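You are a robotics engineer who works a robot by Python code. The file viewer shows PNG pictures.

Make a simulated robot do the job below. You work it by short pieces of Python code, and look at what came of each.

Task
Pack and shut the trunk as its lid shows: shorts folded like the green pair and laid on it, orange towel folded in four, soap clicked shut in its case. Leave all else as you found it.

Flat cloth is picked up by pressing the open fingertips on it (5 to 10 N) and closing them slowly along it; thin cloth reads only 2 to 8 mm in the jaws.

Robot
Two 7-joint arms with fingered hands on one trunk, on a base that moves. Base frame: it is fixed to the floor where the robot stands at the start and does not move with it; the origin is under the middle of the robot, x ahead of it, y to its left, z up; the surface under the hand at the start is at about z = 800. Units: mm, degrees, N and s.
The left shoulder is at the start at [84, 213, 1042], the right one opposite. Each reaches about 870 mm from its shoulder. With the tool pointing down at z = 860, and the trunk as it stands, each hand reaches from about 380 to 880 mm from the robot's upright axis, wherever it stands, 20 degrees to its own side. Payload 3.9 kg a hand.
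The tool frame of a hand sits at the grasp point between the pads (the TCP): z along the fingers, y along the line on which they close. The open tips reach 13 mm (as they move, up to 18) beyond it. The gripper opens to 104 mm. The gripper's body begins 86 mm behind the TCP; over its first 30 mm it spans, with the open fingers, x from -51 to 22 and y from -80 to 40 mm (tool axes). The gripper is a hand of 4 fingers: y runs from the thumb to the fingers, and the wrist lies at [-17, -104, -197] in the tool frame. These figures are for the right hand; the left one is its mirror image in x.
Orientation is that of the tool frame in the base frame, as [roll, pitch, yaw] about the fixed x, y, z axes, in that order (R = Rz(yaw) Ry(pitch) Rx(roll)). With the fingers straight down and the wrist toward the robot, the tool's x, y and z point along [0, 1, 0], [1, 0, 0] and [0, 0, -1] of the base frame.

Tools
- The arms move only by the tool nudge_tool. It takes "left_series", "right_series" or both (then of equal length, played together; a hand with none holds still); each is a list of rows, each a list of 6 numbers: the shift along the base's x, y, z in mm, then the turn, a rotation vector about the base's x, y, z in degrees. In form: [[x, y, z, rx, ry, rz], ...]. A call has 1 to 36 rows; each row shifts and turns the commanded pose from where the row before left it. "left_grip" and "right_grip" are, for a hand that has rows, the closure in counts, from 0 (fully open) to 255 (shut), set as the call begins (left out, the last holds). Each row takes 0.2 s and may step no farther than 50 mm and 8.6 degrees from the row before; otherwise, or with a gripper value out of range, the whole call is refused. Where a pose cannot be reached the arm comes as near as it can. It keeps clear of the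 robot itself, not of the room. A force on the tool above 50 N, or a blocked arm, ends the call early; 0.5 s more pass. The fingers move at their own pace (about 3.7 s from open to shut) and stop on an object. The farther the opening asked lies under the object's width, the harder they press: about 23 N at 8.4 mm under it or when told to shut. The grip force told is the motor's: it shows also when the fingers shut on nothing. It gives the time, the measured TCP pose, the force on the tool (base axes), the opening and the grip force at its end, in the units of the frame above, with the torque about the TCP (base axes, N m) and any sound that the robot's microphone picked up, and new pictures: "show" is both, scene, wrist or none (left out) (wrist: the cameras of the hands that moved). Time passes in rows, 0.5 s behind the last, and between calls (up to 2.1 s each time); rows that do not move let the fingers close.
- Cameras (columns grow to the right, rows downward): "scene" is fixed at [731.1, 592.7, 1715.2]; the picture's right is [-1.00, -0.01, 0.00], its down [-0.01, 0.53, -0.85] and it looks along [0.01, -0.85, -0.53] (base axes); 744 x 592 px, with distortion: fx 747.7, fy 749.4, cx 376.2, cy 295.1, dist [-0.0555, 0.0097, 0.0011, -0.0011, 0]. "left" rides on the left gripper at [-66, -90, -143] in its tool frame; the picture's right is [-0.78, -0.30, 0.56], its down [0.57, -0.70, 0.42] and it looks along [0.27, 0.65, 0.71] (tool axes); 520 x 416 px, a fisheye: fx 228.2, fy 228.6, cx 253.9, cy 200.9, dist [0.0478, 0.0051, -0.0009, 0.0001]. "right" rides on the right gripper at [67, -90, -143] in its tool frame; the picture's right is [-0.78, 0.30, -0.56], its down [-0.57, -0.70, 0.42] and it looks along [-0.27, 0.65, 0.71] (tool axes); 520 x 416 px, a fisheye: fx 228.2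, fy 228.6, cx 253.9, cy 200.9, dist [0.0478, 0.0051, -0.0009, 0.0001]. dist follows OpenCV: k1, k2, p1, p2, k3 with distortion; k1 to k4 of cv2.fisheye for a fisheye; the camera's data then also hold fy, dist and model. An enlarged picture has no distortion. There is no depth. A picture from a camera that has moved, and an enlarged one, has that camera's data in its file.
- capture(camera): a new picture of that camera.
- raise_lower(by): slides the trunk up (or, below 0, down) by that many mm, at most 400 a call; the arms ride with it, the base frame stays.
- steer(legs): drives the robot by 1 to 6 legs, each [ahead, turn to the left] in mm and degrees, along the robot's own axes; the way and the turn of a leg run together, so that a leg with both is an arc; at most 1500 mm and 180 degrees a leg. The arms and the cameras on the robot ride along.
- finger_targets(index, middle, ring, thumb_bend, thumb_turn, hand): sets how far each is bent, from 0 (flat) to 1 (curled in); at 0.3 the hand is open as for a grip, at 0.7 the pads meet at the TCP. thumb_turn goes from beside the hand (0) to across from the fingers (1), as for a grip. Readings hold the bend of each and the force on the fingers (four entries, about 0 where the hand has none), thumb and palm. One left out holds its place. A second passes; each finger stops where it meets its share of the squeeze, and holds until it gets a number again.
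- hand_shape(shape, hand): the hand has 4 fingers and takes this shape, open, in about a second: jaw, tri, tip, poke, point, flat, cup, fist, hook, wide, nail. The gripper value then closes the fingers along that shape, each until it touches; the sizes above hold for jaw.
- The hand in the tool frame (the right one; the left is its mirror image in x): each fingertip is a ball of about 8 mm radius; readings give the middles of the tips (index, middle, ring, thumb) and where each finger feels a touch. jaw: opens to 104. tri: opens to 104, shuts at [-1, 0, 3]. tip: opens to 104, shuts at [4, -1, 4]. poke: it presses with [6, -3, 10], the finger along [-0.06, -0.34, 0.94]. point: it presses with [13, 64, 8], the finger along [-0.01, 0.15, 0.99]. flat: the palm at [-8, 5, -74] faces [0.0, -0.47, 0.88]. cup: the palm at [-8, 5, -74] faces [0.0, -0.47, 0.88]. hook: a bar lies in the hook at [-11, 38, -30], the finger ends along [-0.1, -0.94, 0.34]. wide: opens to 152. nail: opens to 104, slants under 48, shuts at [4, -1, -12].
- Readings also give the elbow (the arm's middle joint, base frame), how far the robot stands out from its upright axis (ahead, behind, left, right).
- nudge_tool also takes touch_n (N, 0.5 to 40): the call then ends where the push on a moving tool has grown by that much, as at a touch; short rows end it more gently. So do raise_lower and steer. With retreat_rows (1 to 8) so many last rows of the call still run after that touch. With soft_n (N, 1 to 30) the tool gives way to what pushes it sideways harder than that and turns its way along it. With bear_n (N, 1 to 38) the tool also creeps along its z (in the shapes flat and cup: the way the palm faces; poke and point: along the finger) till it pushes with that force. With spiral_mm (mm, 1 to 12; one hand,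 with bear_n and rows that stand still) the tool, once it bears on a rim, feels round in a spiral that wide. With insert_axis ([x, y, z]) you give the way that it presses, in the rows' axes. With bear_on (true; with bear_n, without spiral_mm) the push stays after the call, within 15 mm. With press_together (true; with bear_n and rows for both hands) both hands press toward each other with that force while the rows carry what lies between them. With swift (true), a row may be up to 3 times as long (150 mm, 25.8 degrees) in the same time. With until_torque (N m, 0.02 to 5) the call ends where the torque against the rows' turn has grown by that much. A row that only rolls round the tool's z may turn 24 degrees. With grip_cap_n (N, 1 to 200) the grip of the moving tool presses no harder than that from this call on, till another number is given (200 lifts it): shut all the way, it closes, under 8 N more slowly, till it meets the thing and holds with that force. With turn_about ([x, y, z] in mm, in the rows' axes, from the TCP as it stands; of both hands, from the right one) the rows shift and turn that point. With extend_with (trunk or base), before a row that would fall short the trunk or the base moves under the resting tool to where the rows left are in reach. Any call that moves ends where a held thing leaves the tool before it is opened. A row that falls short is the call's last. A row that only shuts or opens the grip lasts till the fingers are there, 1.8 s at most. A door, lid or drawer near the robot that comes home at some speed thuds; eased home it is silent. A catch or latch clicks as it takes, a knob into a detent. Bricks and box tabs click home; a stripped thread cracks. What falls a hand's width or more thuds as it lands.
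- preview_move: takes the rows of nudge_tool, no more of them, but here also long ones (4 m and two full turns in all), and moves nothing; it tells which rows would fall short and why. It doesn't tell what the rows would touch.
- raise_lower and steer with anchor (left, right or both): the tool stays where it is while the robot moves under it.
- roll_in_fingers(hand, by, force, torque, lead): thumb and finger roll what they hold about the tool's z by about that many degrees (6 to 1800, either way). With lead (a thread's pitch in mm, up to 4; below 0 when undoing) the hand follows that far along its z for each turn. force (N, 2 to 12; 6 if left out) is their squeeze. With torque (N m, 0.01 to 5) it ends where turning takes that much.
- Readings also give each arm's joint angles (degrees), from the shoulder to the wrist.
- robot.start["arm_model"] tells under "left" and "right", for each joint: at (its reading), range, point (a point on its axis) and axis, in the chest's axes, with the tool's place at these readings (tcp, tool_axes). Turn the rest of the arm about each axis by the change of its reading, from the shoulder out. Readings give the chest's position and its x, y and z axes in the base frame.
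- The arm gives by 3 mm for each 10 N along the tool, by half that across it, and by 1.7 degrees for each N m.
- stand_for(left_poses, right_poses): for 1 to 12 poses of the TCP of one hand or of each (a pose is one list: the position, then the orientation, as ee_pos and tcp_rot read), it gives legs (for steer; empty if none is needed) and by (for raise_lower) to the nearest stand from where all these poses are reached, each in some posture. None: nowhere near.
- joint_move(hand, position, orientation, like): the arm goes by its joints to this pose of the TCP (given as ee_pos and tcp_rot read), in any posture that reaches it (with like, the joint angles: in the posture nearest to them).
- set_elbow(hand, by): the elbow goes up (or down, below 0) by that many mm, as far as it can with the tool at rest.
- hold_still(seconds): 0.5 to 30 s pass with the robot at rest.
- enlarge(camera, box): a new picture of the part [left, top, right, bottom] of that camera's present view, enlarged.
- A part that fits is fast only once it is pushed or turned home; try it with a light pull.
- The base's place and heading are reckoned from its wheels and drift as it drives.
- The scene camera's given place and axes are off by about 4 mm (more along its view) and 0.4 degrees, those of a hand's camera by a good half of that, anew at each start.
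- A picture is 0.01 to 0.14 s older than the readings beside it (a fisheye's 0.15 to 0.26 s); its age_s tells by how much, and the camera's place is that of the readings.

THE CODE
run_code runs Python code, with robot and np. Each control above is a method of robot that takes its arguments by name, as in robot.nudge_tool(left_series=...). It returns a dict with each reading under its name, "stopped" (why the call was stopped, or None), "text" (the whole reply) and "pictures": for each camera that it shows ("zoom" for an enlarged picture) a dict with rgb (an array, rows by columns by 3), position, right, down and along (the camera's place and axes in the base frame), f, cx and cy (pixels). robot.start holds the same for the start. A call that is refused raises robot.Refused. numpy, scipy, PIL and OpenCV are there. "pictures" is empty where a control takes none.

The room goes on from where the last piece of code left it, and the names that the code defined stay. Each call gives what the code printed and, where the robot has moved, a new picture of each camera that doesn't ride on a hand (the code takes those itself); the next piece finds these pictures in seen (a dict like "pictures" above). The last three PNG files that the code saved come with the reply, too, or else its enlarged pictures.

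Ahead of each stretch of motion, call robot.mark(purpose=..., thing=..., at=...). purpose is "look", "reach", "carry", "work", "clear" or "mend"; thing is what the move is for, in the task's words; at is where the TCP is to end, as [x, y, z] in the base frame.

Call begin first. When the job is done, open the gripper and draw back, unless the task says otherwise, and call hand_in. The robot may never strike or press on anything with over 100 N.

Request:
begin()

```text
The code runs in /workdir/runs/start0.
time: 0.0
left_ee_pos: [535.7, 118.8, 1263.2]
left_tcp_rot: [-179.9, -0.4, 89.9]
left_contact_force: [0.0, 0.0, 0.0]
left_moment: [0.0, 0.0, 0.0]
left_opening: 103.7
left_gripper_force: 0.0
left_shape: jaw
left_bend: [0.3, 0.3, 0.3, 0.3, 0.98]
left_finger forces: [0.0, 0.0, 0.1, 0.0, 0.1, 0.0]
left_fingertips: [[-12.7, 59.4, 3.3], [11.6, 59.3, 4.2], [34.7, 60.1, 0.4], [0.3, -60.1, 0.7]]
left_joint angles: [135.4, 62.9, -79.7, 83.9, 103.9, -97.3, 51.4]
left_elbow: [237.0, 342.9, 1252.0]
right_ee_pos: [483.4, -357.3, 1323.5]
right_tcp_rot: [-179.9, 0.4, 90.2]
right_contact_force: [0.0, 0.0, 0.0]
right_moment: [0.0, 0.0, 0.0]
right_opening: 103.7
right_gripper_force: 0.2
right_shape: jaw
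right_bend: [0.3, 0.3, 0.3, 0.3, 0.98]
right_finger forces: [0.1, 0.1, 0.0, 0.0, 0.0, 0.0]
right_fingertips: [[12.0, 58.2, 3.1], [-11.7, 59.5, 4.1], [-35.3, 59.4, 0.0], [0.2, -60.5, 1.3]]
right_joint angles: [153.4, 80.2, -101.8, 70.0, 110.6, -102.1, 19.9]
right_elbow: [155.1, -403.9, 1250.1]
trunk travel left (down, up): [-461.0, 479.0]
robot x, y, heading: [0.1, -0.3, 0.0]
stands out: [610.0, 240.0, 410.0, 480.0]
chest position: [0.2, -0.1, 1008.6]
chest axes: [[1.0, 0.0, -0.0002], [0.0, 1.0, 0.0001], [0.0002, -0.0001, 1.0]]
at 0 s; pictures: scene
```

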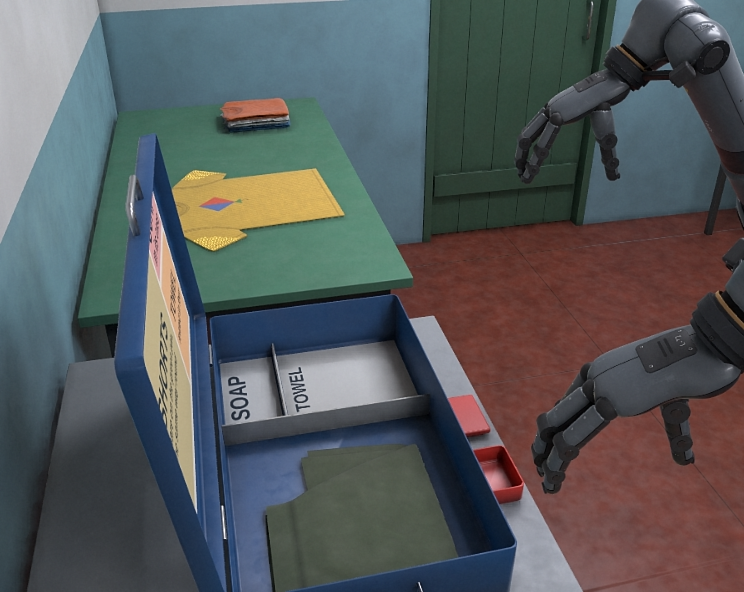

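```python
from PIL import Image
import json
print(robot.start.keys())
print(robot.start['arm_model'])
def sv(p,name):
    Image.fromarray(np.asarray(p['rgb']).astype(np.uint8)).save(name)
for c in ['left','right']:
    r=robot.capture(camera=c)
    p=r['pictures'][c]
    print({k:v for k,v in p.items() if k!='rgb'})
    im=Image.fromarray(np.asarray(p['rgb']).astype(np.uint8)); im=im.resize((1040,832),Image.LANCZOS); im.save(c+'.png')
r=robot.capture(camera='scene'); p=r['pictures']['scene']
print({k:v for k,v in p.items() if k!='rgb'})
```

```text
dict_keys(['stopped', 'text', 'time', 'left_ee_pos', 'left_tcp_rot', 'left_contact_force', 'left_moment', 'left_opening', 'left_gripper_force', 'left_shape', 'left_bend', 'left_finger forces', 'left_fingertips', 'left_joint angles', 'left_elbow', 'right_ee_pos', 'right_tcp_rot', 'right_contact_force', 'right_moment', 'right_opening', 'right_gripper_force', 'right_shape', 'right_bend', 'right_finger forces', 'right_fingertips', 'right_joint angles', 'right_elbow', 'trunk travel left (down, up)', 'robot x, y, heading', 'stands out', 'chest position', 'chest axes', 'pictures', 'arm_model'])
{'left': {'at': [135.37, 62.94, -79.65, 83.86, 103.91, -97.3, 51.37], 'range': [[-66.0, 170.0], [-23.0, 147.0], [-147.0, 147.0], [2.0, 144.0], [-164.0, 164.0], [-115.0, 115.0], [-172.0, 172.0]], 'point': [[69.8, 153.6, 0.1], [84.3, 212.7, 33.7], [126.8, 259.4, 93.2], [236.9, 343.1, 243.9], [295.8, 276.8, 314.0], [431.0, 134.4, 451.7], [464.1, 134.7, 407.7]], 'axis': [[0.0, -0.9554, -0.2955], [-0.7118, -0.2076, 0.671], [-0.4901, -0.5376, -0.6861], [0.7906, 0.0574, -0.6097], [-0.4175, 0.7789, -0.468], [-0.6249, -0.62, -0.4744], [-0.6014, -0.0053, 0.799]], 'slides': [False, False, False, False, False, False, False], 'tcp': [535.3, 119.0, 255.0],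 'tool_axes': [[0.0011, 1.0, 0.0075], [1.0, -0.0011, -0.0006], [-0.0006, 0.0075, -1.0]]}, 'right': {'at': [153.43, 80.16, -101.8, 69.95, 110.63, -102.1, 19.89], 'range': [[-66.0, 170.0], [-23.0, 147.0], [-147.0, 147.0], [2.0, 144.0], [-164.0, 164.0], [-115.0, 115.0], [-172.0, 172.0]], 'point': [[69.8, -153.5, 0.1], [79.0, -211.5, 37.3], [96.6, -274.9, 93.8], [154.8, -404.1, 241.4], [220.9, -393.9, 332.5], [378.7, -372.8, 511.9], [411.8, -373.1, 468.0]], 'axis': [[0.0, -0.9553, 0.2956], [0.8945, -0.1322, -0.4271], [0.2032, -0.7308, 0.6517], [-0.7942, 0.2663, 0.5462], [0.6077, 0.3399, 0.7178], [0.2747, -0.938, 0.2116], [0.6013, -0.0042, -0.799]], 'slides': [False, False, False, False, False, False, False], 'tcp': [482.9, -357.2, 315.2], 'tool_axes': [[-0.0031, 1.0, -0.0076], [1.0, 0.0031, -0.0007], [-0.0007, -0.0076, -1.0]]}}
{'position': array([ 445.7,   51.3, 1405.9]), 'right': array([-0.299 , -0.7707, -0.5628]), 'down': array([-0.7004,  0.5777, -0.4191]), 'along': array([ 0.6482,  0.2689, -0.7125]), 'f': 228.2, 'cx': 253.9, 'cy': 200.9, 'fy': 228.6, 'dist': array([ 0.0478,  0.0051, -0.0009,  0.0001]), 'model': 'fisheye', 'age_s': 0.225}
{'position': array([ 393.9, -289.1, 1466.1]), 'right': array([ 0.2983, -0.7714,  0.5622]), 'down': array([-0.7009, -0.5769, -0.4195]), 'along': array([ 0.6479, -0.2689, -0.7127]), 'f': 228.2, 'cx': 253.9, 'cy': 200.9, 'fy': 228.6, 'dist': array([ 0.0478,  0.0051, -0.0009,  0.0001]), 'model': 'fisheye', 'age_s': 0.207}
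{'position': array([ 731.1,  592.7, 1715.2]), 'right': array([-0.9999, -0.0115,  0.    ]), 'down': array([-0.0061,  0.5287, -0.8488]), 'along': array([ 0.0097, -0.8487, -0.5287]), 'f': 747.7, 'cx': 376.2, 'cy': 295.1, 'fy': 749.4, 'dist': array([-0.0555,  0.0097,  0.0011, -0.0011,  0.    ]), 'model': 'radial', 'age_s': 0.1}
at 0 s; pictures: left.png, right.png
```

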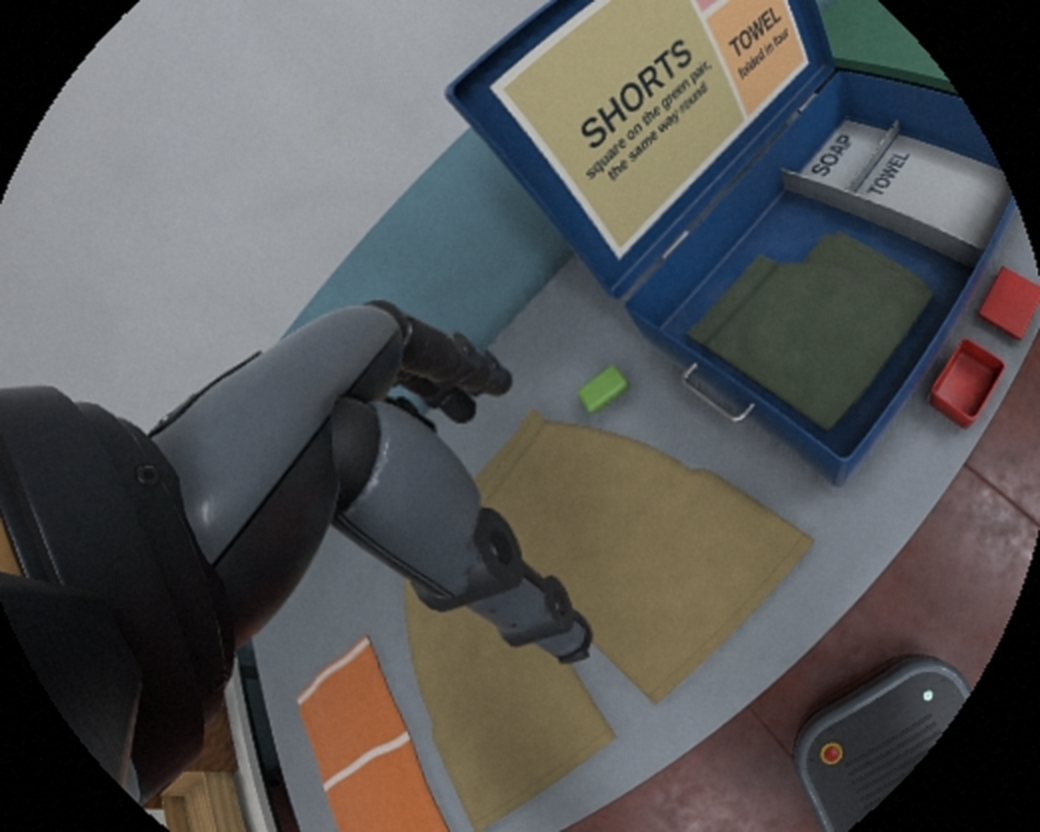

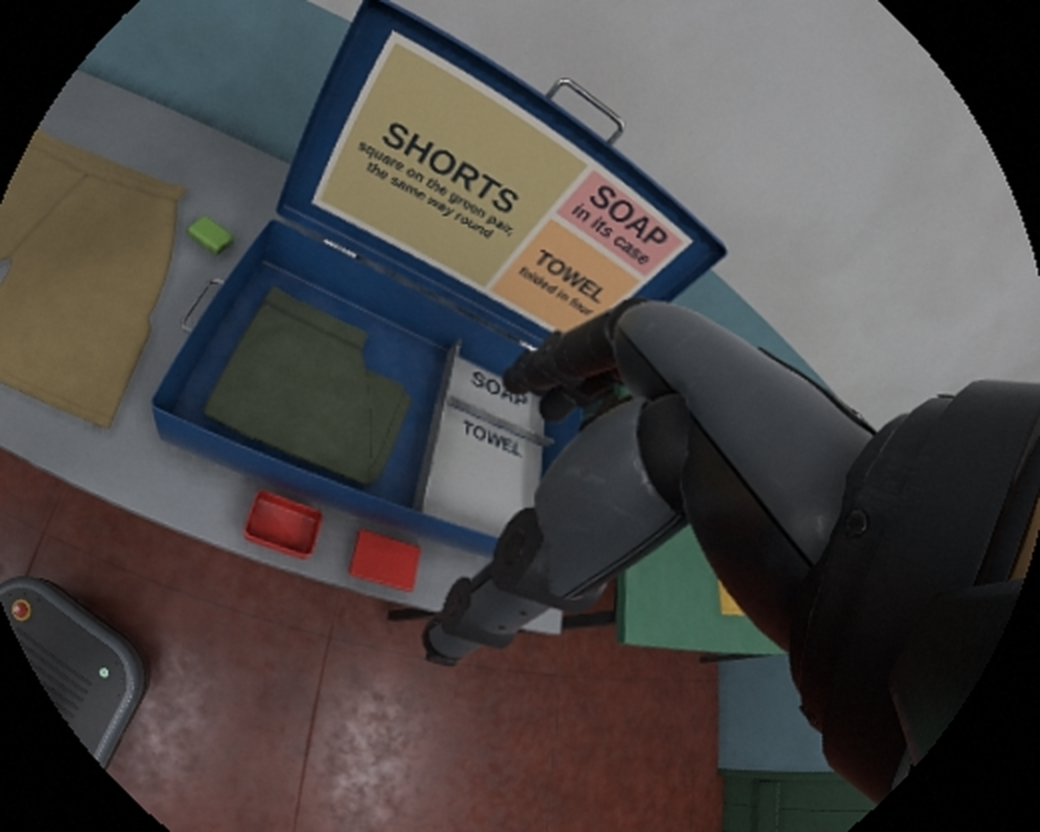

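```python
import cv2
from scipy.spatial.transform import Rotation as Rot
def proj(p,P):
    P=np.asarray(P,float); sh=P.shape[:-1]
    d=P.reshape(-1,3)-np.asarray(p['position'])
    x=d@np.asarray(p['right']); y=d@np.asarray(p['down']); z=d@np.asarray(p['along'])
    f=p['f']; fy=p.get('fy',f); m=p.get('model',None); k=p.get('dist',None)
    if m=='fisheye':
        r=np.hypot(x,y)+1e-9; th=np.arctan2(r,z)
        td=th*(1+k[0]*th**2+k[1]*th**4+k[2]*th**6+k[3]*th**8)
        u=f*td*x/r+p['cx']; v=fy*td*y/r+p['cy']
        u[th>1.5]=-1e4
    else:
        a=x/z; b=y/z
        if k is not None and len(k)>=5:
            r2=a*a+b*b; s=1+k[0]*r2+k[1]*r2**2+k[4]*r2**3
            a,b=a*s+2*k[2]*a*b+k[3]*(r2+2*a*a), b*s+k[2]*(r2+2*b*b)+2*k[3]*a*b
        u=f*a+p['cx']; v=fy*b+p['cy']; u[z<=0]=-1e4
    return np.stack([u,v],-1).reshape(sh+(2,))
def ray(p,u,v):
    f=p['f']; fy=p.get('fy',f); m=p.get('model',None); k=p.get('dist',None)
    a=(u-p['cx'])/f; b=(v-p['cy'])/fy
    if m=='fisheye':
        td=np.hypot(a,b)+1e-12; th=td
        for _ in range(20): th=td/(1+k[0]*th**2+k[1]*th**4+k[2]*th**6+k[3]*th**8)
        d=np.array([np.sin(th)*a/td,np.sin(th)*b/td,np.cos(th)])
    else:
        if k is not None and len(k)>=5:
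            q=cv2.undistortPoints(np.array([[[a,b]]],float),np.eye(3),np.asarray(k,float))[0,0]; a,b=q
        d=np.array([a,b,1.]); d/=np.linalg.norm(d)
    return d[0]*np.asarray(p['right'])+d[1]*np.asarray(p['down'])+d[2]*np.asarray(p['along'])
def onz(p,u,v,z):
    d=ray(p,u,v); o=np.asarray(p['position']); return o+d*(z-o[2])/d[2]
def tri(obs):
    A=np.zeros((3,3)); b=np.zeros(3); L=[]
    for p,u,v in obs:
        d=ray(p,u,v); o=np.asarray(p['position']); M=np.eye(3)-np.outer(d,d); A+=M; b+=M@o; L.append((M,o))
    X=np.linalg.solve(A,b)
    return X.round(1),[round(float(np.linalg.norm(M@(X-o))),1) for M,o in L]
def ortho(p,z,x0,x1,y0,y1,s=1.0,name=None,grid=50,gain=1.0,marks=None):
    # picture: up=+x, left=+y ; s px per mm
    W=int((y1-y0)*s); H=int((x1-x0)*s)
    ys=y1-(np.arange(W))/s; xs=x1-(np.arange(H))/s
    X,Y=np.meshgrid(xs,ys,indexing='ij')
    uv=proj(p,np.stack([X,Y,np.full_like(X,z)],-1)).astype(np.float32)
    im=cv2.remap(np.asarray(p['rgb']).astype(np.uint8),uv[...,0],uv[...,1],cv2.INTER_CUBIC)
    im=np.clip(im.astype(float)*gain,0,255).astype(np.uint8)
    if grid:
        o=im.copy()
        for x in range(int(np.ceil(x0/grid))*grid,int(x1)+1,grid):
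            r=int(round((x1-x)*s)); cv2.line(o,(0,r),(W,r),(255,255,255),1); cv2.putText(im,str(x),(2,r-2),0,0.4,(255,255,0),1);cv2.putText(o,str(x),(2,r-2),0,0.4,(255,255,0),1)
        for y in range(int(np.ceil(y0/grid))*grid,int(y1)+1,grid):
            c=int(round((y1-y)*s)); cv2.line(o,(c,0),(c,H),(255,255,255),1); cv2.putText(im,str(y),(c+2,12),0,0.4,(255,255,0),1);cv2.putText(o,str(y),(c+2,12),0,0.4,(255,255,0),1)
        im=cv2.addWeighted(im,0.75,o,0.25,0)
    if marks is not None:
        for m in marks:
            cv2.drawMarker(im,(int(round((y1-m[1])*s)),int(round((x1-m[0])*s))),(255,0,255),cv2.MARKER_CROSS,10,1)
    if name: Image.fromarray(im).save(name)
    return im
def cap(c): return robot.capture(camera=c)['pictures'][c]
def big(p,name,s=2,box=None,gain=1.0):
    a=np.clip(np.asarray(p['rgb']).astype(float)*gain,0,255).astype(np.uint8)
    im=Image.fromarray(a)
    if box: im=im.crop(box)
    im.resize((int(im.width*s),int(im.height*s)),Image.LANCZOS).save(name)
L0=cap('left'); R0=cap('right'); S0=cap('scene')
ortho(L0,800,300,1100,-500,900,0.9,'oL.png',gain=1.3)
ortho(R0,800,300,1100,-700,700,0.9,'oR.png',gain=1.3)
ortho(S0,800,300,1100,-700,200,0.9,'oS.png',gain=1.1)
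```

```text
at 0 s; pictures: oL.png, oR.png, oS.png
```

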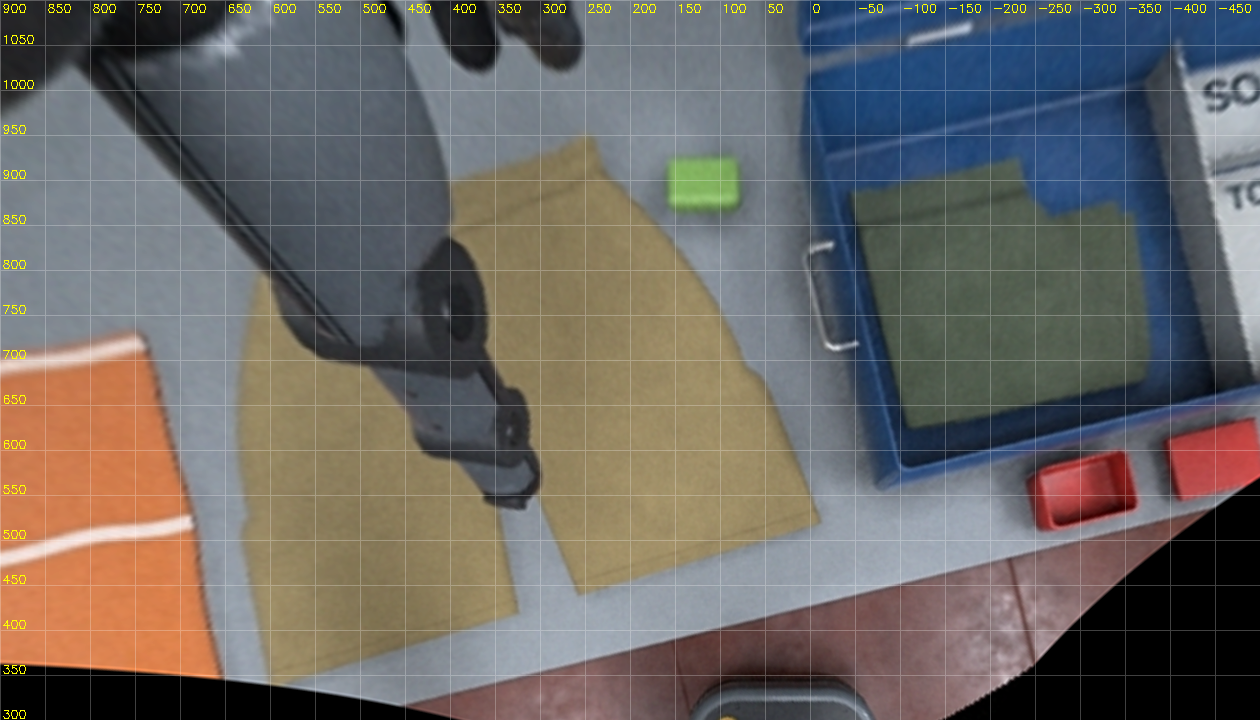

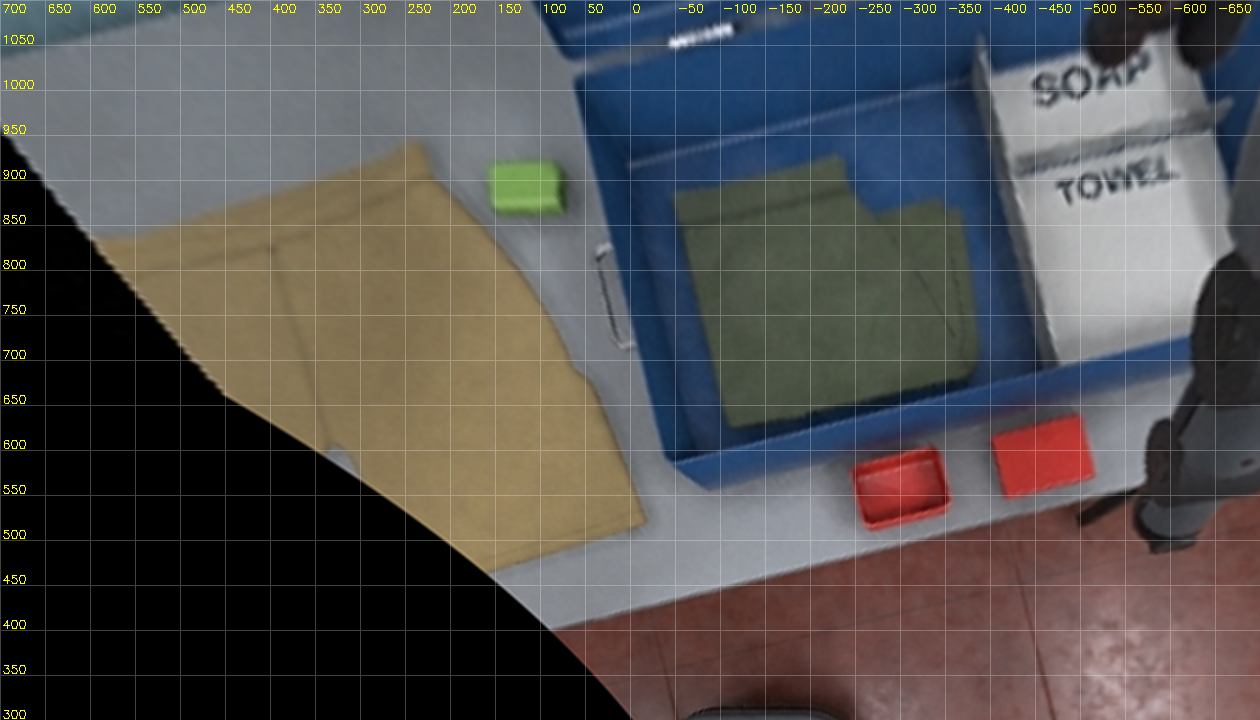

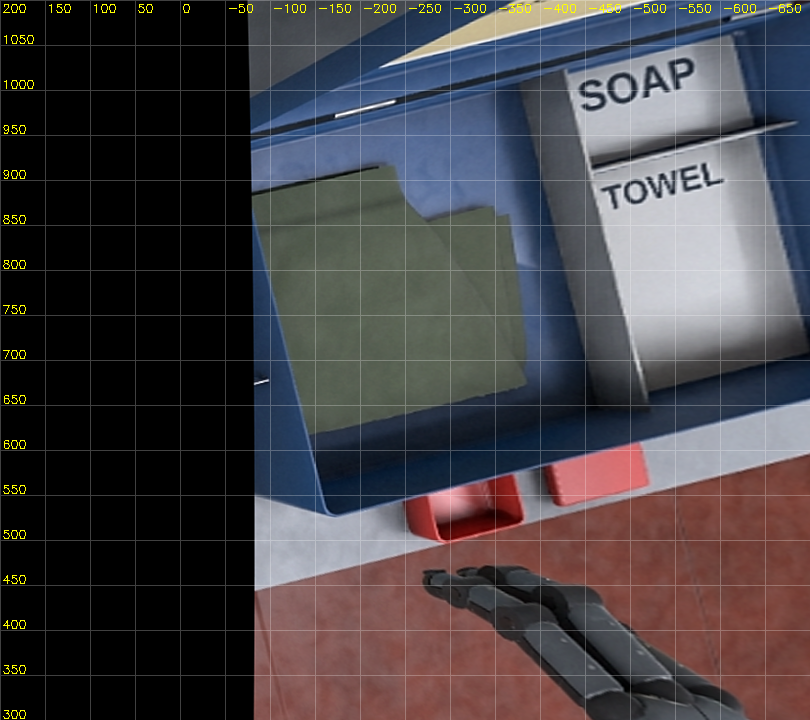

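```python
def zoom(c,box,name=None,gain=1.0):
    r=robot.enlarge(camera=c,box=box); p=r['pictures']['zoom']
    if name: big(p,name,1,gain=gain)
    return p
Z1=zoom('scene',[240,420,480,592],'z1.png',1.5)
Z2=zoom('scene',[430,380,550,520],'z2.png',1.2)
Z3=zoom('right',[80,120,230,260],'z3.png',1.8)
print({k:v for k,v in Z3.items() if k!='rgb'},Z3['rgb'].shape)
```

```text
{'position': array([ 393.9, -289.1, 1466.1]), 'right': array([ 0.2983, -0.7714,  0.5622]), 'down': array([-0.7009, -0.5769, -0.4195]), 'along': array([ 0.6479, -0.2689, -0.7127]), 'f': 609.6, 'cx': 583.9, 'cy': 298.6, 'age_s': 0.207} (520, 520, 3)
at 0 s; pictures: z1.png, z2.png, z3.png
```

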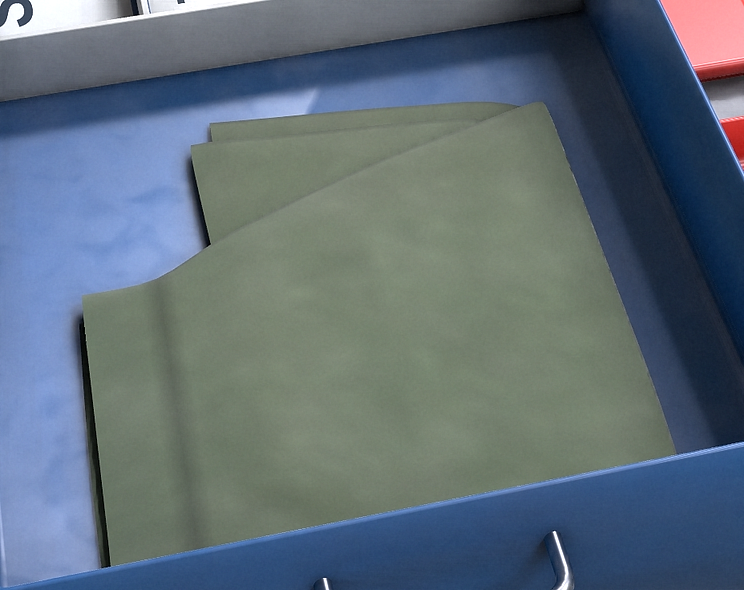

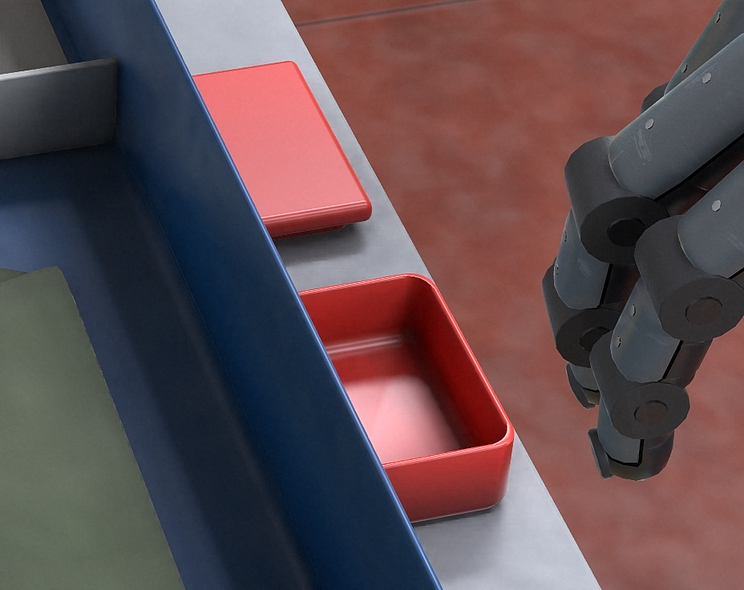

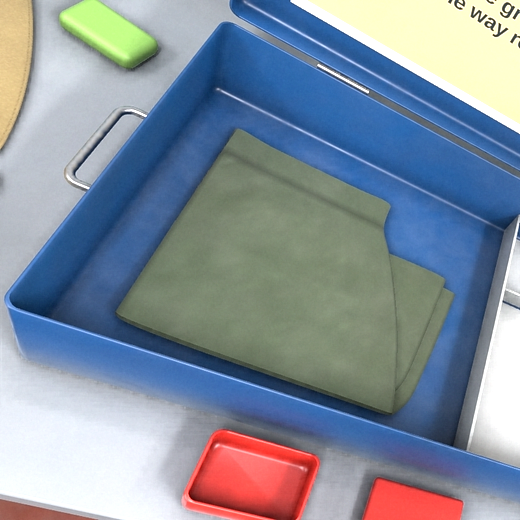

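```python
Z4=zoom('left',[100,280,260,416],'z1.png',1.3)
Z5=zoom('left',[190,170,420,416],'z2.png',1.3)
Z6=zoom('scene',[150,70,370,260],'z3.png',1.1)
```

```text
at 0 s; pictures: z1.png, z2.png, z3.png
```

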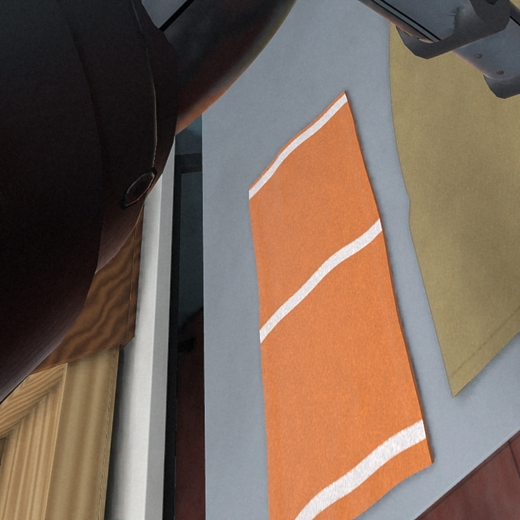

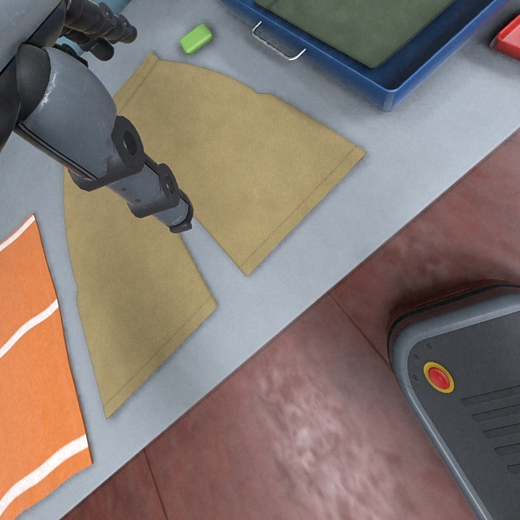

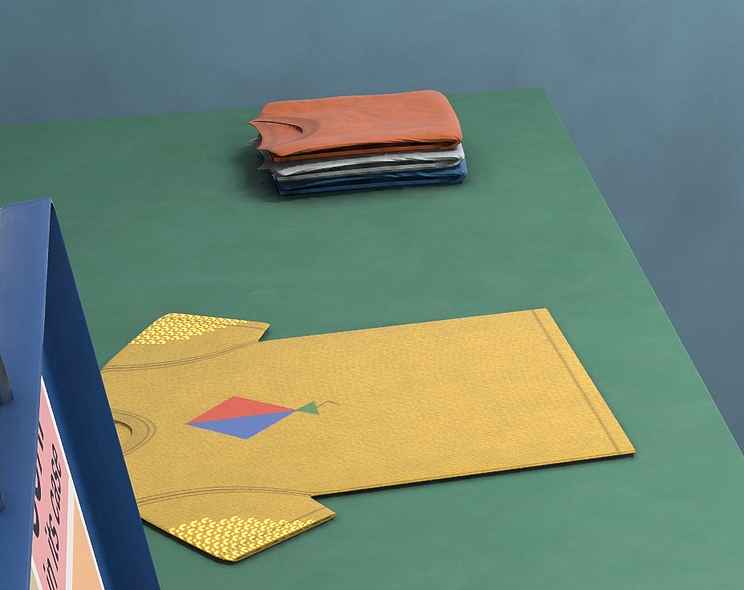

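```python
Z7=zoom('right',[140,0,380,200],'z1.png',1.3)
Z8=zoom('scene',[190,280,450,470],'z2.png',1.2)
Z9=zoom('right',[110,220,230,310],'z3.png',1.3)
```

```text
at 0 s; pictures: z1.png, z2.png, z3.png
```

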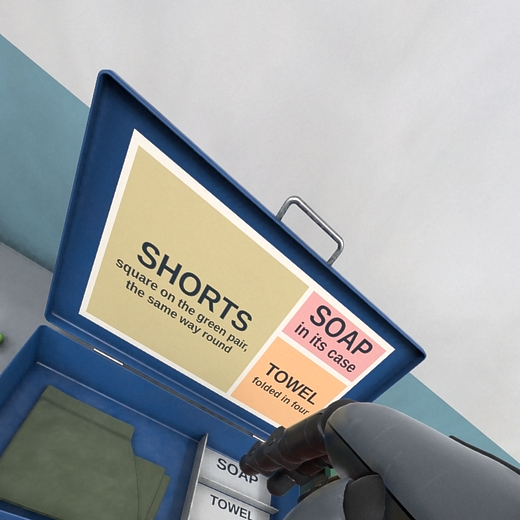

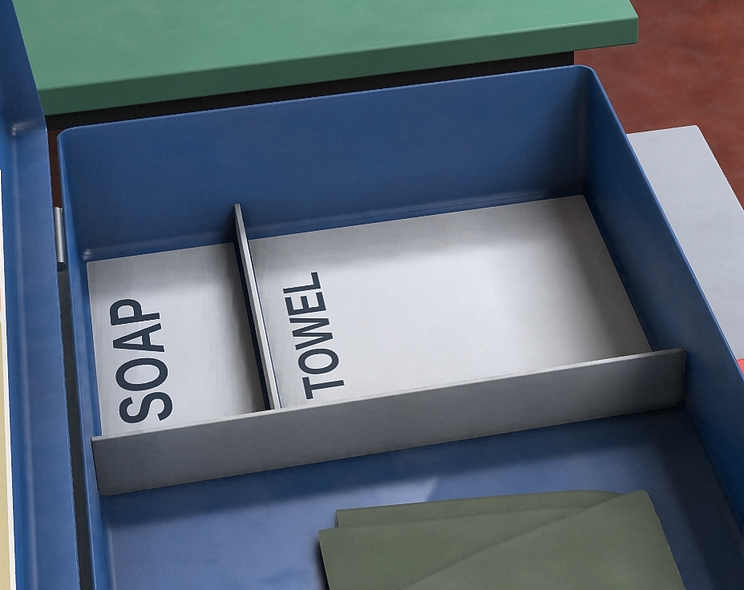

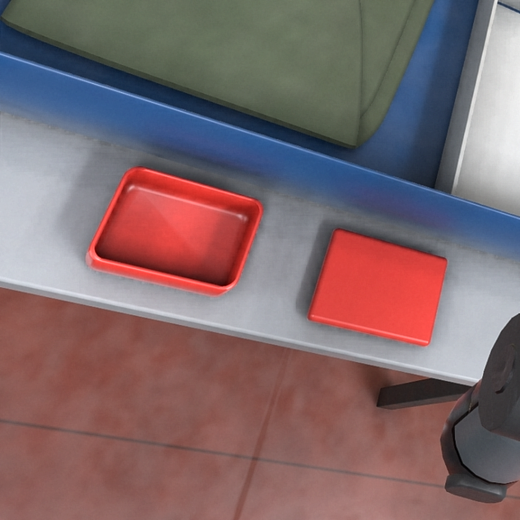

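```python
def tiles(c,boxes):
    out=[]
    for b in boxes:
        try:
            out.append(robot.enlarge(camera=c,box=[int(v) for v in b])['pictures']['zoom'])
        except Exception as e: print(b,e)
    return out
def grid_boxes(W,H,w=130,step=100):
    xs=sorted(set(list(range(0,W-w,step))+[W-w])); ys=sorted(set(list(range(0,H-w,step))+[H-w]))
    return [[x,y,x+w,y+w] for x in xs for y in ys]
class Fr:
    def __init__(s,ang,o=(0,0)):
        s.a=ang; a=np.radians(ang); s.R=np.array([[np.cos(a),-np.sin(a),0],[np.sin(a),np.cos(a),0],[0,0,1]]); s.o=np.array([o[0],o[1],0.])
    def b(s,P): return np.asarray(P,float)@s.R.T+s.o
    def t(s,P): return (np.asarray(P,float)-s.o)@s.R
def mosaic(ps,z,x0,x1,y0,y1,s=1.0,name=None,grid=50,gain=1.0,marks=None,F=None,alpha=0.2):
    W=int((y1-y0)*s); H=int((x1-x0)*s)
    ys=y1-(np.arange(W))/s; xs=x1-(np.arange(H))/s
    X,Y=np.meshgrid(xs,ys,indexing='ij'); P=np.stack([X,Y,np.full_like(X,z)],-1)
    if F is not None: P=F.b(P)
    im=np.zeros((H,W,3),np.uint8); best=np.full((H,W),-1.)
    for p in ps:
        uv=proj(p,P).astype(np.float32); h,w=p['rgb'].shape[:2]
        m=np.minimum(np.minimum(uv[...,0],w-1-uv[...,0]),np.minimum(uv[...,1],h-1-uv[...,1]))
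        sc=np.where(m>=0,(m+1)*(0.001 if p.get('model') else 1),-1)
        k=sc>best
        if not k.any(): continue
        t=cv2.remap(np.asarray(p['rgb']).astype(np.uint8),uv[...,0],uv[...,1],cv2.INTER_CUBIC)
        im[k]=t[k]; best[k]=sc[k]
    im=np.clip(im.astype(float)*gain,0,255).astype(np.uint8)
    if grid:
        o=im.copy()
        for x in range(int(np.ceil(x0/grid))*grid,int(x1)+1,grid):
            r=int(round((x1-x)*s)); cv2.line(o,(0,r),(W,r),(255,255,255),1)
            for q in (im,o): cv2.putText(q,str(x),(2,r-2),0,0.4,(255,255,0),1)
        for y in range(int(np.ceil(y0/grid))*grid,int(y1)+1,grid):
            c=int(round((y1-y)*s)); cv2.line(o,(c,0),(c,H),(255,255,255),1)
            for q in (im,o): cv2.putText(q,str(y),(c+2,12),0,0.4,(255,255,0),1)
        im=cv2.addWeighted(im,1-alpha,o,alpha,0)
    if marks is not None:
        for m in marks:
            cv2.drawMarker(im,(int(round((y1-m[1])*s)),int(round((x1-m[0])*s))),(255,0,255),cv2.MARKER_CROSS,10,1)
    if name: Image.fromarray(im).save(name)
    return im
import time
t0=time.time()
TL0=tiles('left',grid_boxes(520,416,140,110)); TR0=tiles('right',grid_boxes(520,416,140,110))
print(time.time()-t0,len(TL0))
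T=Fr(13.0)
mosaic(TL0+[L0],800,330,1050,-250,1000,1.0,'oL.png',gain=1.3,F=T)
mosaic(TR0+[R0],800,330,1050,-900,350,1.0,'oR.png',gain=1.3,F=T)
```

```text
14.809120416641235 20
at 0 s; pictures: oL.png, oR.png
```

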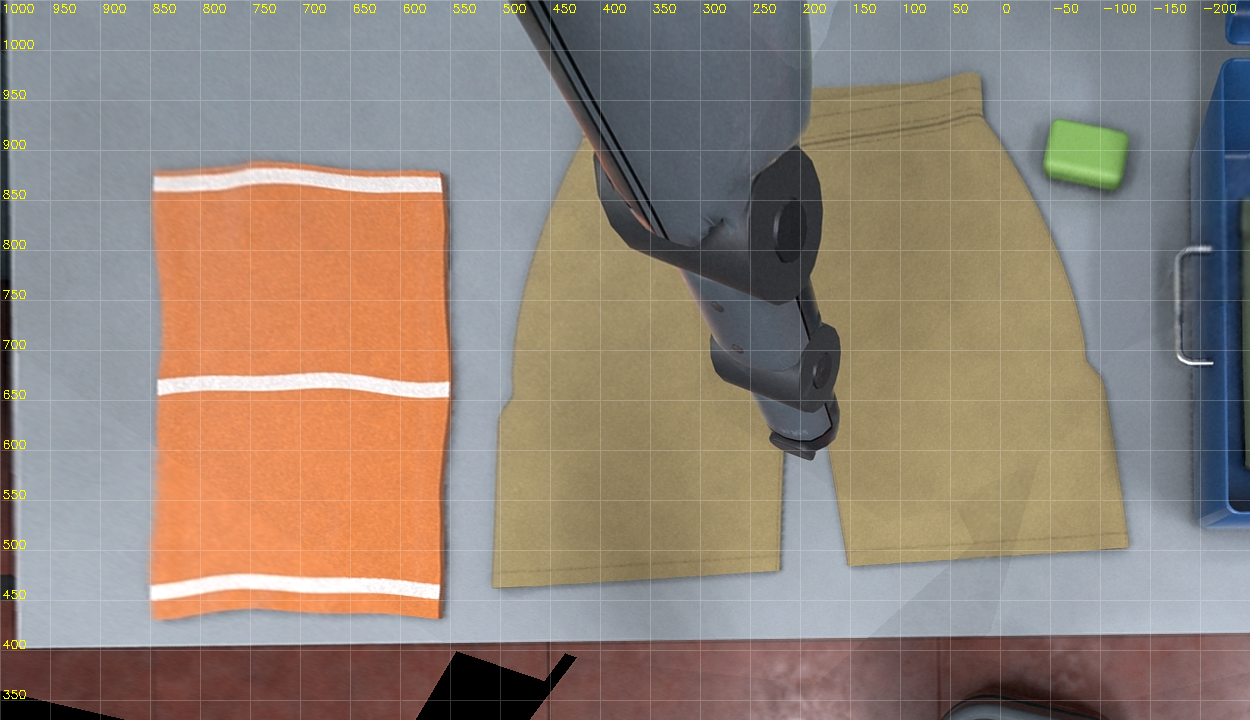

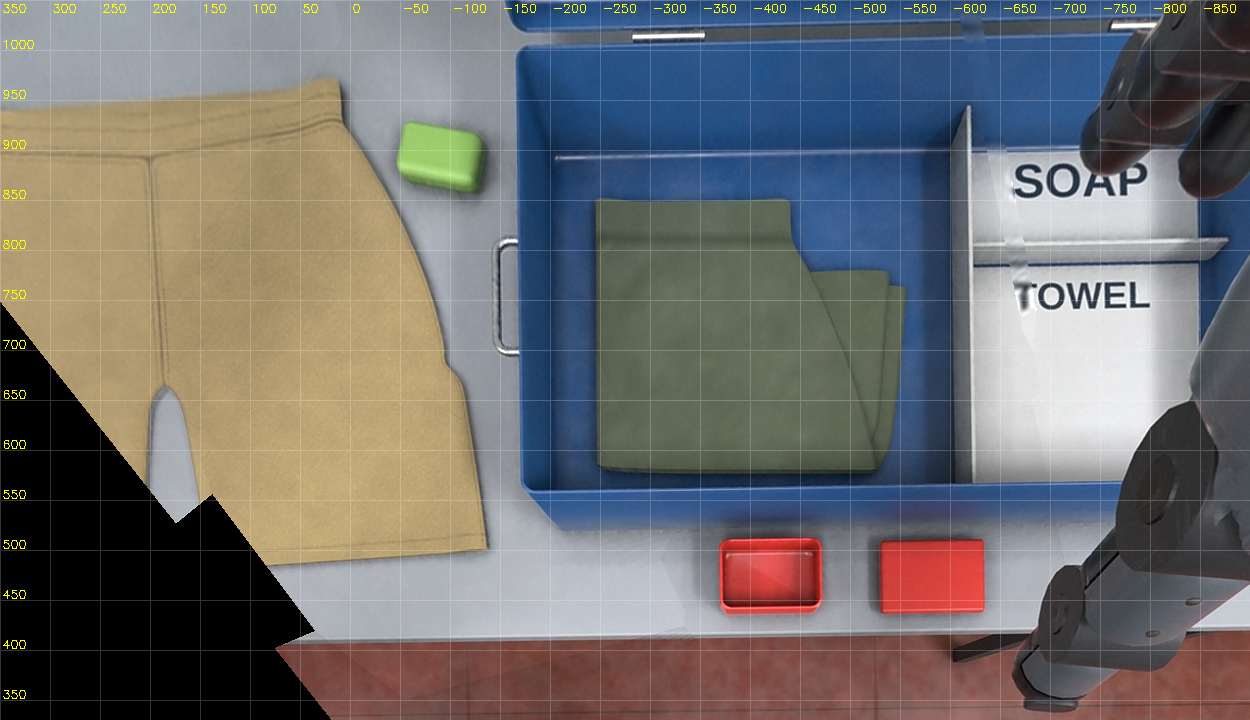

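```python
TS0=tiles('scene',[[x,y,x+200,y+160] for x in (180,350) for y in (280,360,432)]+[[90,120,290,280],[90,260,290,420],[90,400,290,560]])
T=Fr(13.7)
a=mosaic(TL0+[L0],900,480,960,-900,-150,1.3,gain=1.5,F=T)
b=mosaic(TR0+[R0],900,480,960,-900,-150,1.3,gain=1.5,F=T)
c=mosaic(TS0+[S0],900,480,960,-900,-150,1.3,gain=1.2,F=T)
Image.fromarray(a).save('a.png');Image.fromarray(b).save('b.png');Image.fromarray(c).save('c.png')
```

```text
at 0 s; pictures: a.png, b.png, c.png
```

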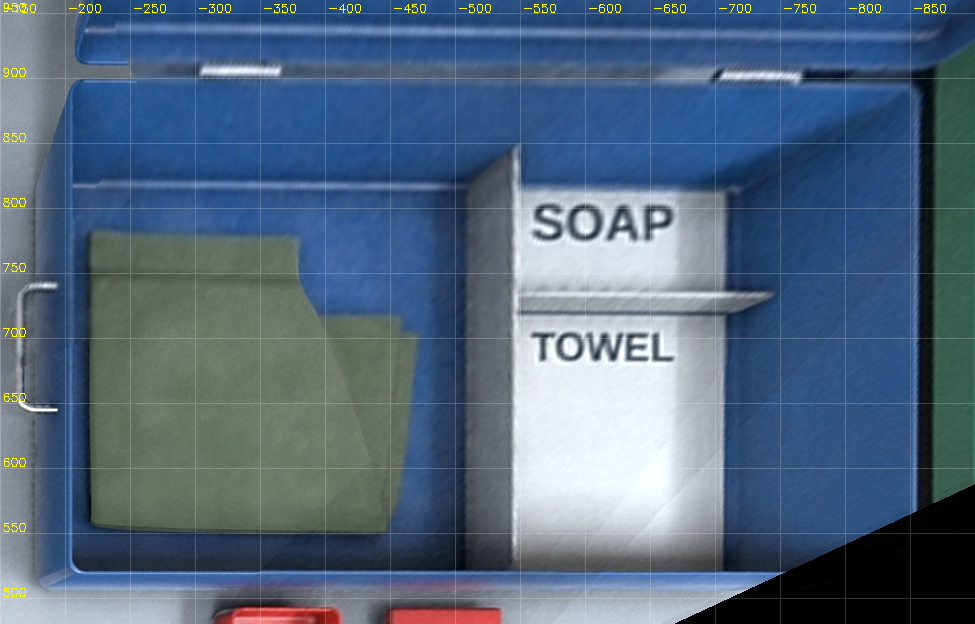

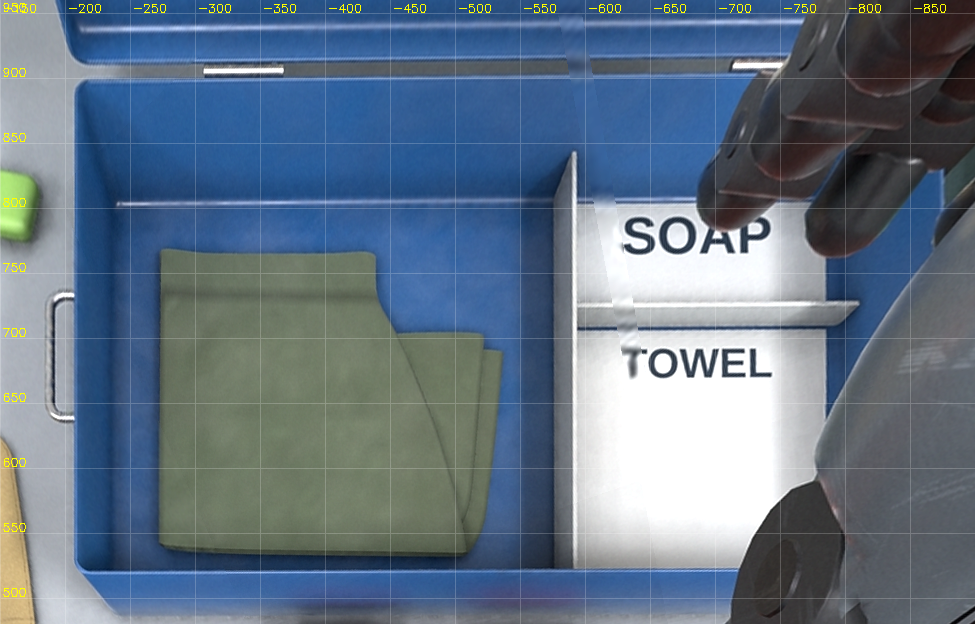

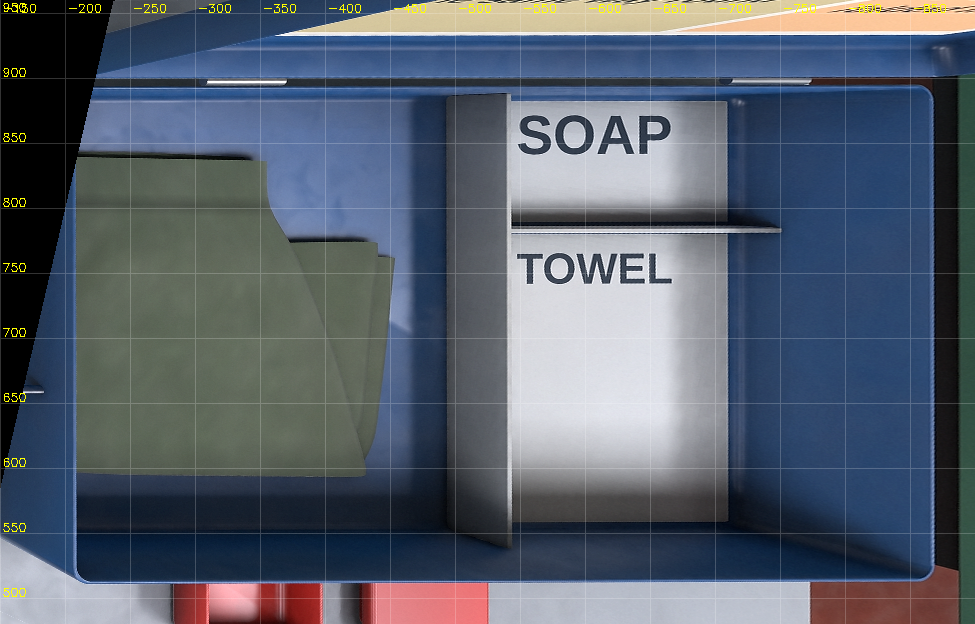

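```python
def trip(lst,F=None):
    # lst of (campos, point on plane in frame F)
    A=np.zeros((3,3)); b=np.zeros(3); L=[]
    for p,P in lst:
        o=np.asarray(p['position']); P=F.b(P) if F else np.asarray(P,float)
        d=P-o; d/=np.linalg.norm(d); M=np.eye(3)-np.outer(d,d); A+=M; b+=M@o; L.append((M,o))
    X=np.linalg.solve(A,b)
    return (F.t(X) if F else X).round(1),[round(float(np.linalg.norm(M@(X-o))),1) for M,o in L]
def mp(c,r,z=900,x1=960,y1=-150,s=1.3): return [x1-r/s,y1-c/s,z]
pts={'green waist R':[(298,239),(375,254),(267,161)],
'green waist L':[(91,231),(161,249),None],
'green fold L':[(91,523),(160,546),None],
'green fold R':[(378,531),(466,551),(366,475)],
'hem1':[(401,317),(483,334),(377,242)],
'hem2':[(417,334),(501,351),(394,257)],
'div top back':[(517,146),(575,152),(510,94)],
'div2 top right':[(773,293),(859,302),(781,230)],
'soap floor back right':[(724,192),(826,205),(727,101)],
'rim FL':[(72,570),(77,568),(77,580)],
'hinge L':[(200,71),(204,71),(207,82)],
}
for k,v in pts.items():
    print(k,trip([(p,mp(*q)) for p,q in zip((L0,R0,S0),v) if q],T))
a=mosaic(TL0+[L0],830,400,540,-660,-340,3,gain=1.5,F=T,grid=20)
b=mosaic(TR0+[R0],830,400,540,-660,-340,3,gain=1.5,F=T,grid=20)
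c=mosaic([Z2]+TS0+[S0],830,400,540,-660,-340,3,gain=1.2,F=T,grid=20)
Image.fromarray(np.vstack([a,b,c])).save('a.png')
a=mosaic(TL0+[L0],825,820,960,-170,-20,3,gain=1.3,F=T,grid=20)
b=mosaic(TR0+[R0],825,820,960,-170,-20,3,gain=1.3,F=T,grid=20)
Image.fromarray(np.hstack([a,b])).save('b.png')
Z10=zoom('scene',[100,130,220,260],'c.png',1.3)
```

```text
green waist R (array([ 837.7, -444.8,  804.6]), [4.4, 4.8, 3.3])
green waist L (array([ 853.9, -254.9,  793. ]), [0.3, 0.3])
green fold L (array([ 581.4, -254.2,  795.1]), [0.4, 0.4])
green fold R (array([ 570.3, -524.4,  805. ]), [9.3, 6.8, 5.6])
hem1 (array([ 768. , -542.4,  801.4]), [4.8, 4.9, 3.5])
hem2 (array([ 754.4, -559.7,  798.5]), [4.7, 4.8, 3.1])
div top back (array([ 893.3, -609.5,  842.6]), [4.8, 4.8, 3.0])
div2 top right (array([ 780.4, -863.4,  820.7]), [6.9, 7.0, 3.9])
soap floor back right (array([ 890.2, -855.3,  792.8]), [7.2, 6.5, 3.8])
rim FL (array([ 519.5, -206.8,  904. ]), [2.9, 4.2, 3.9])
hinge L (array([ 898.8, -304.4,  905.6]), [3.6, 3.3, 2.2])
at 0 s; pictures: a.png, b.png, c.png
```

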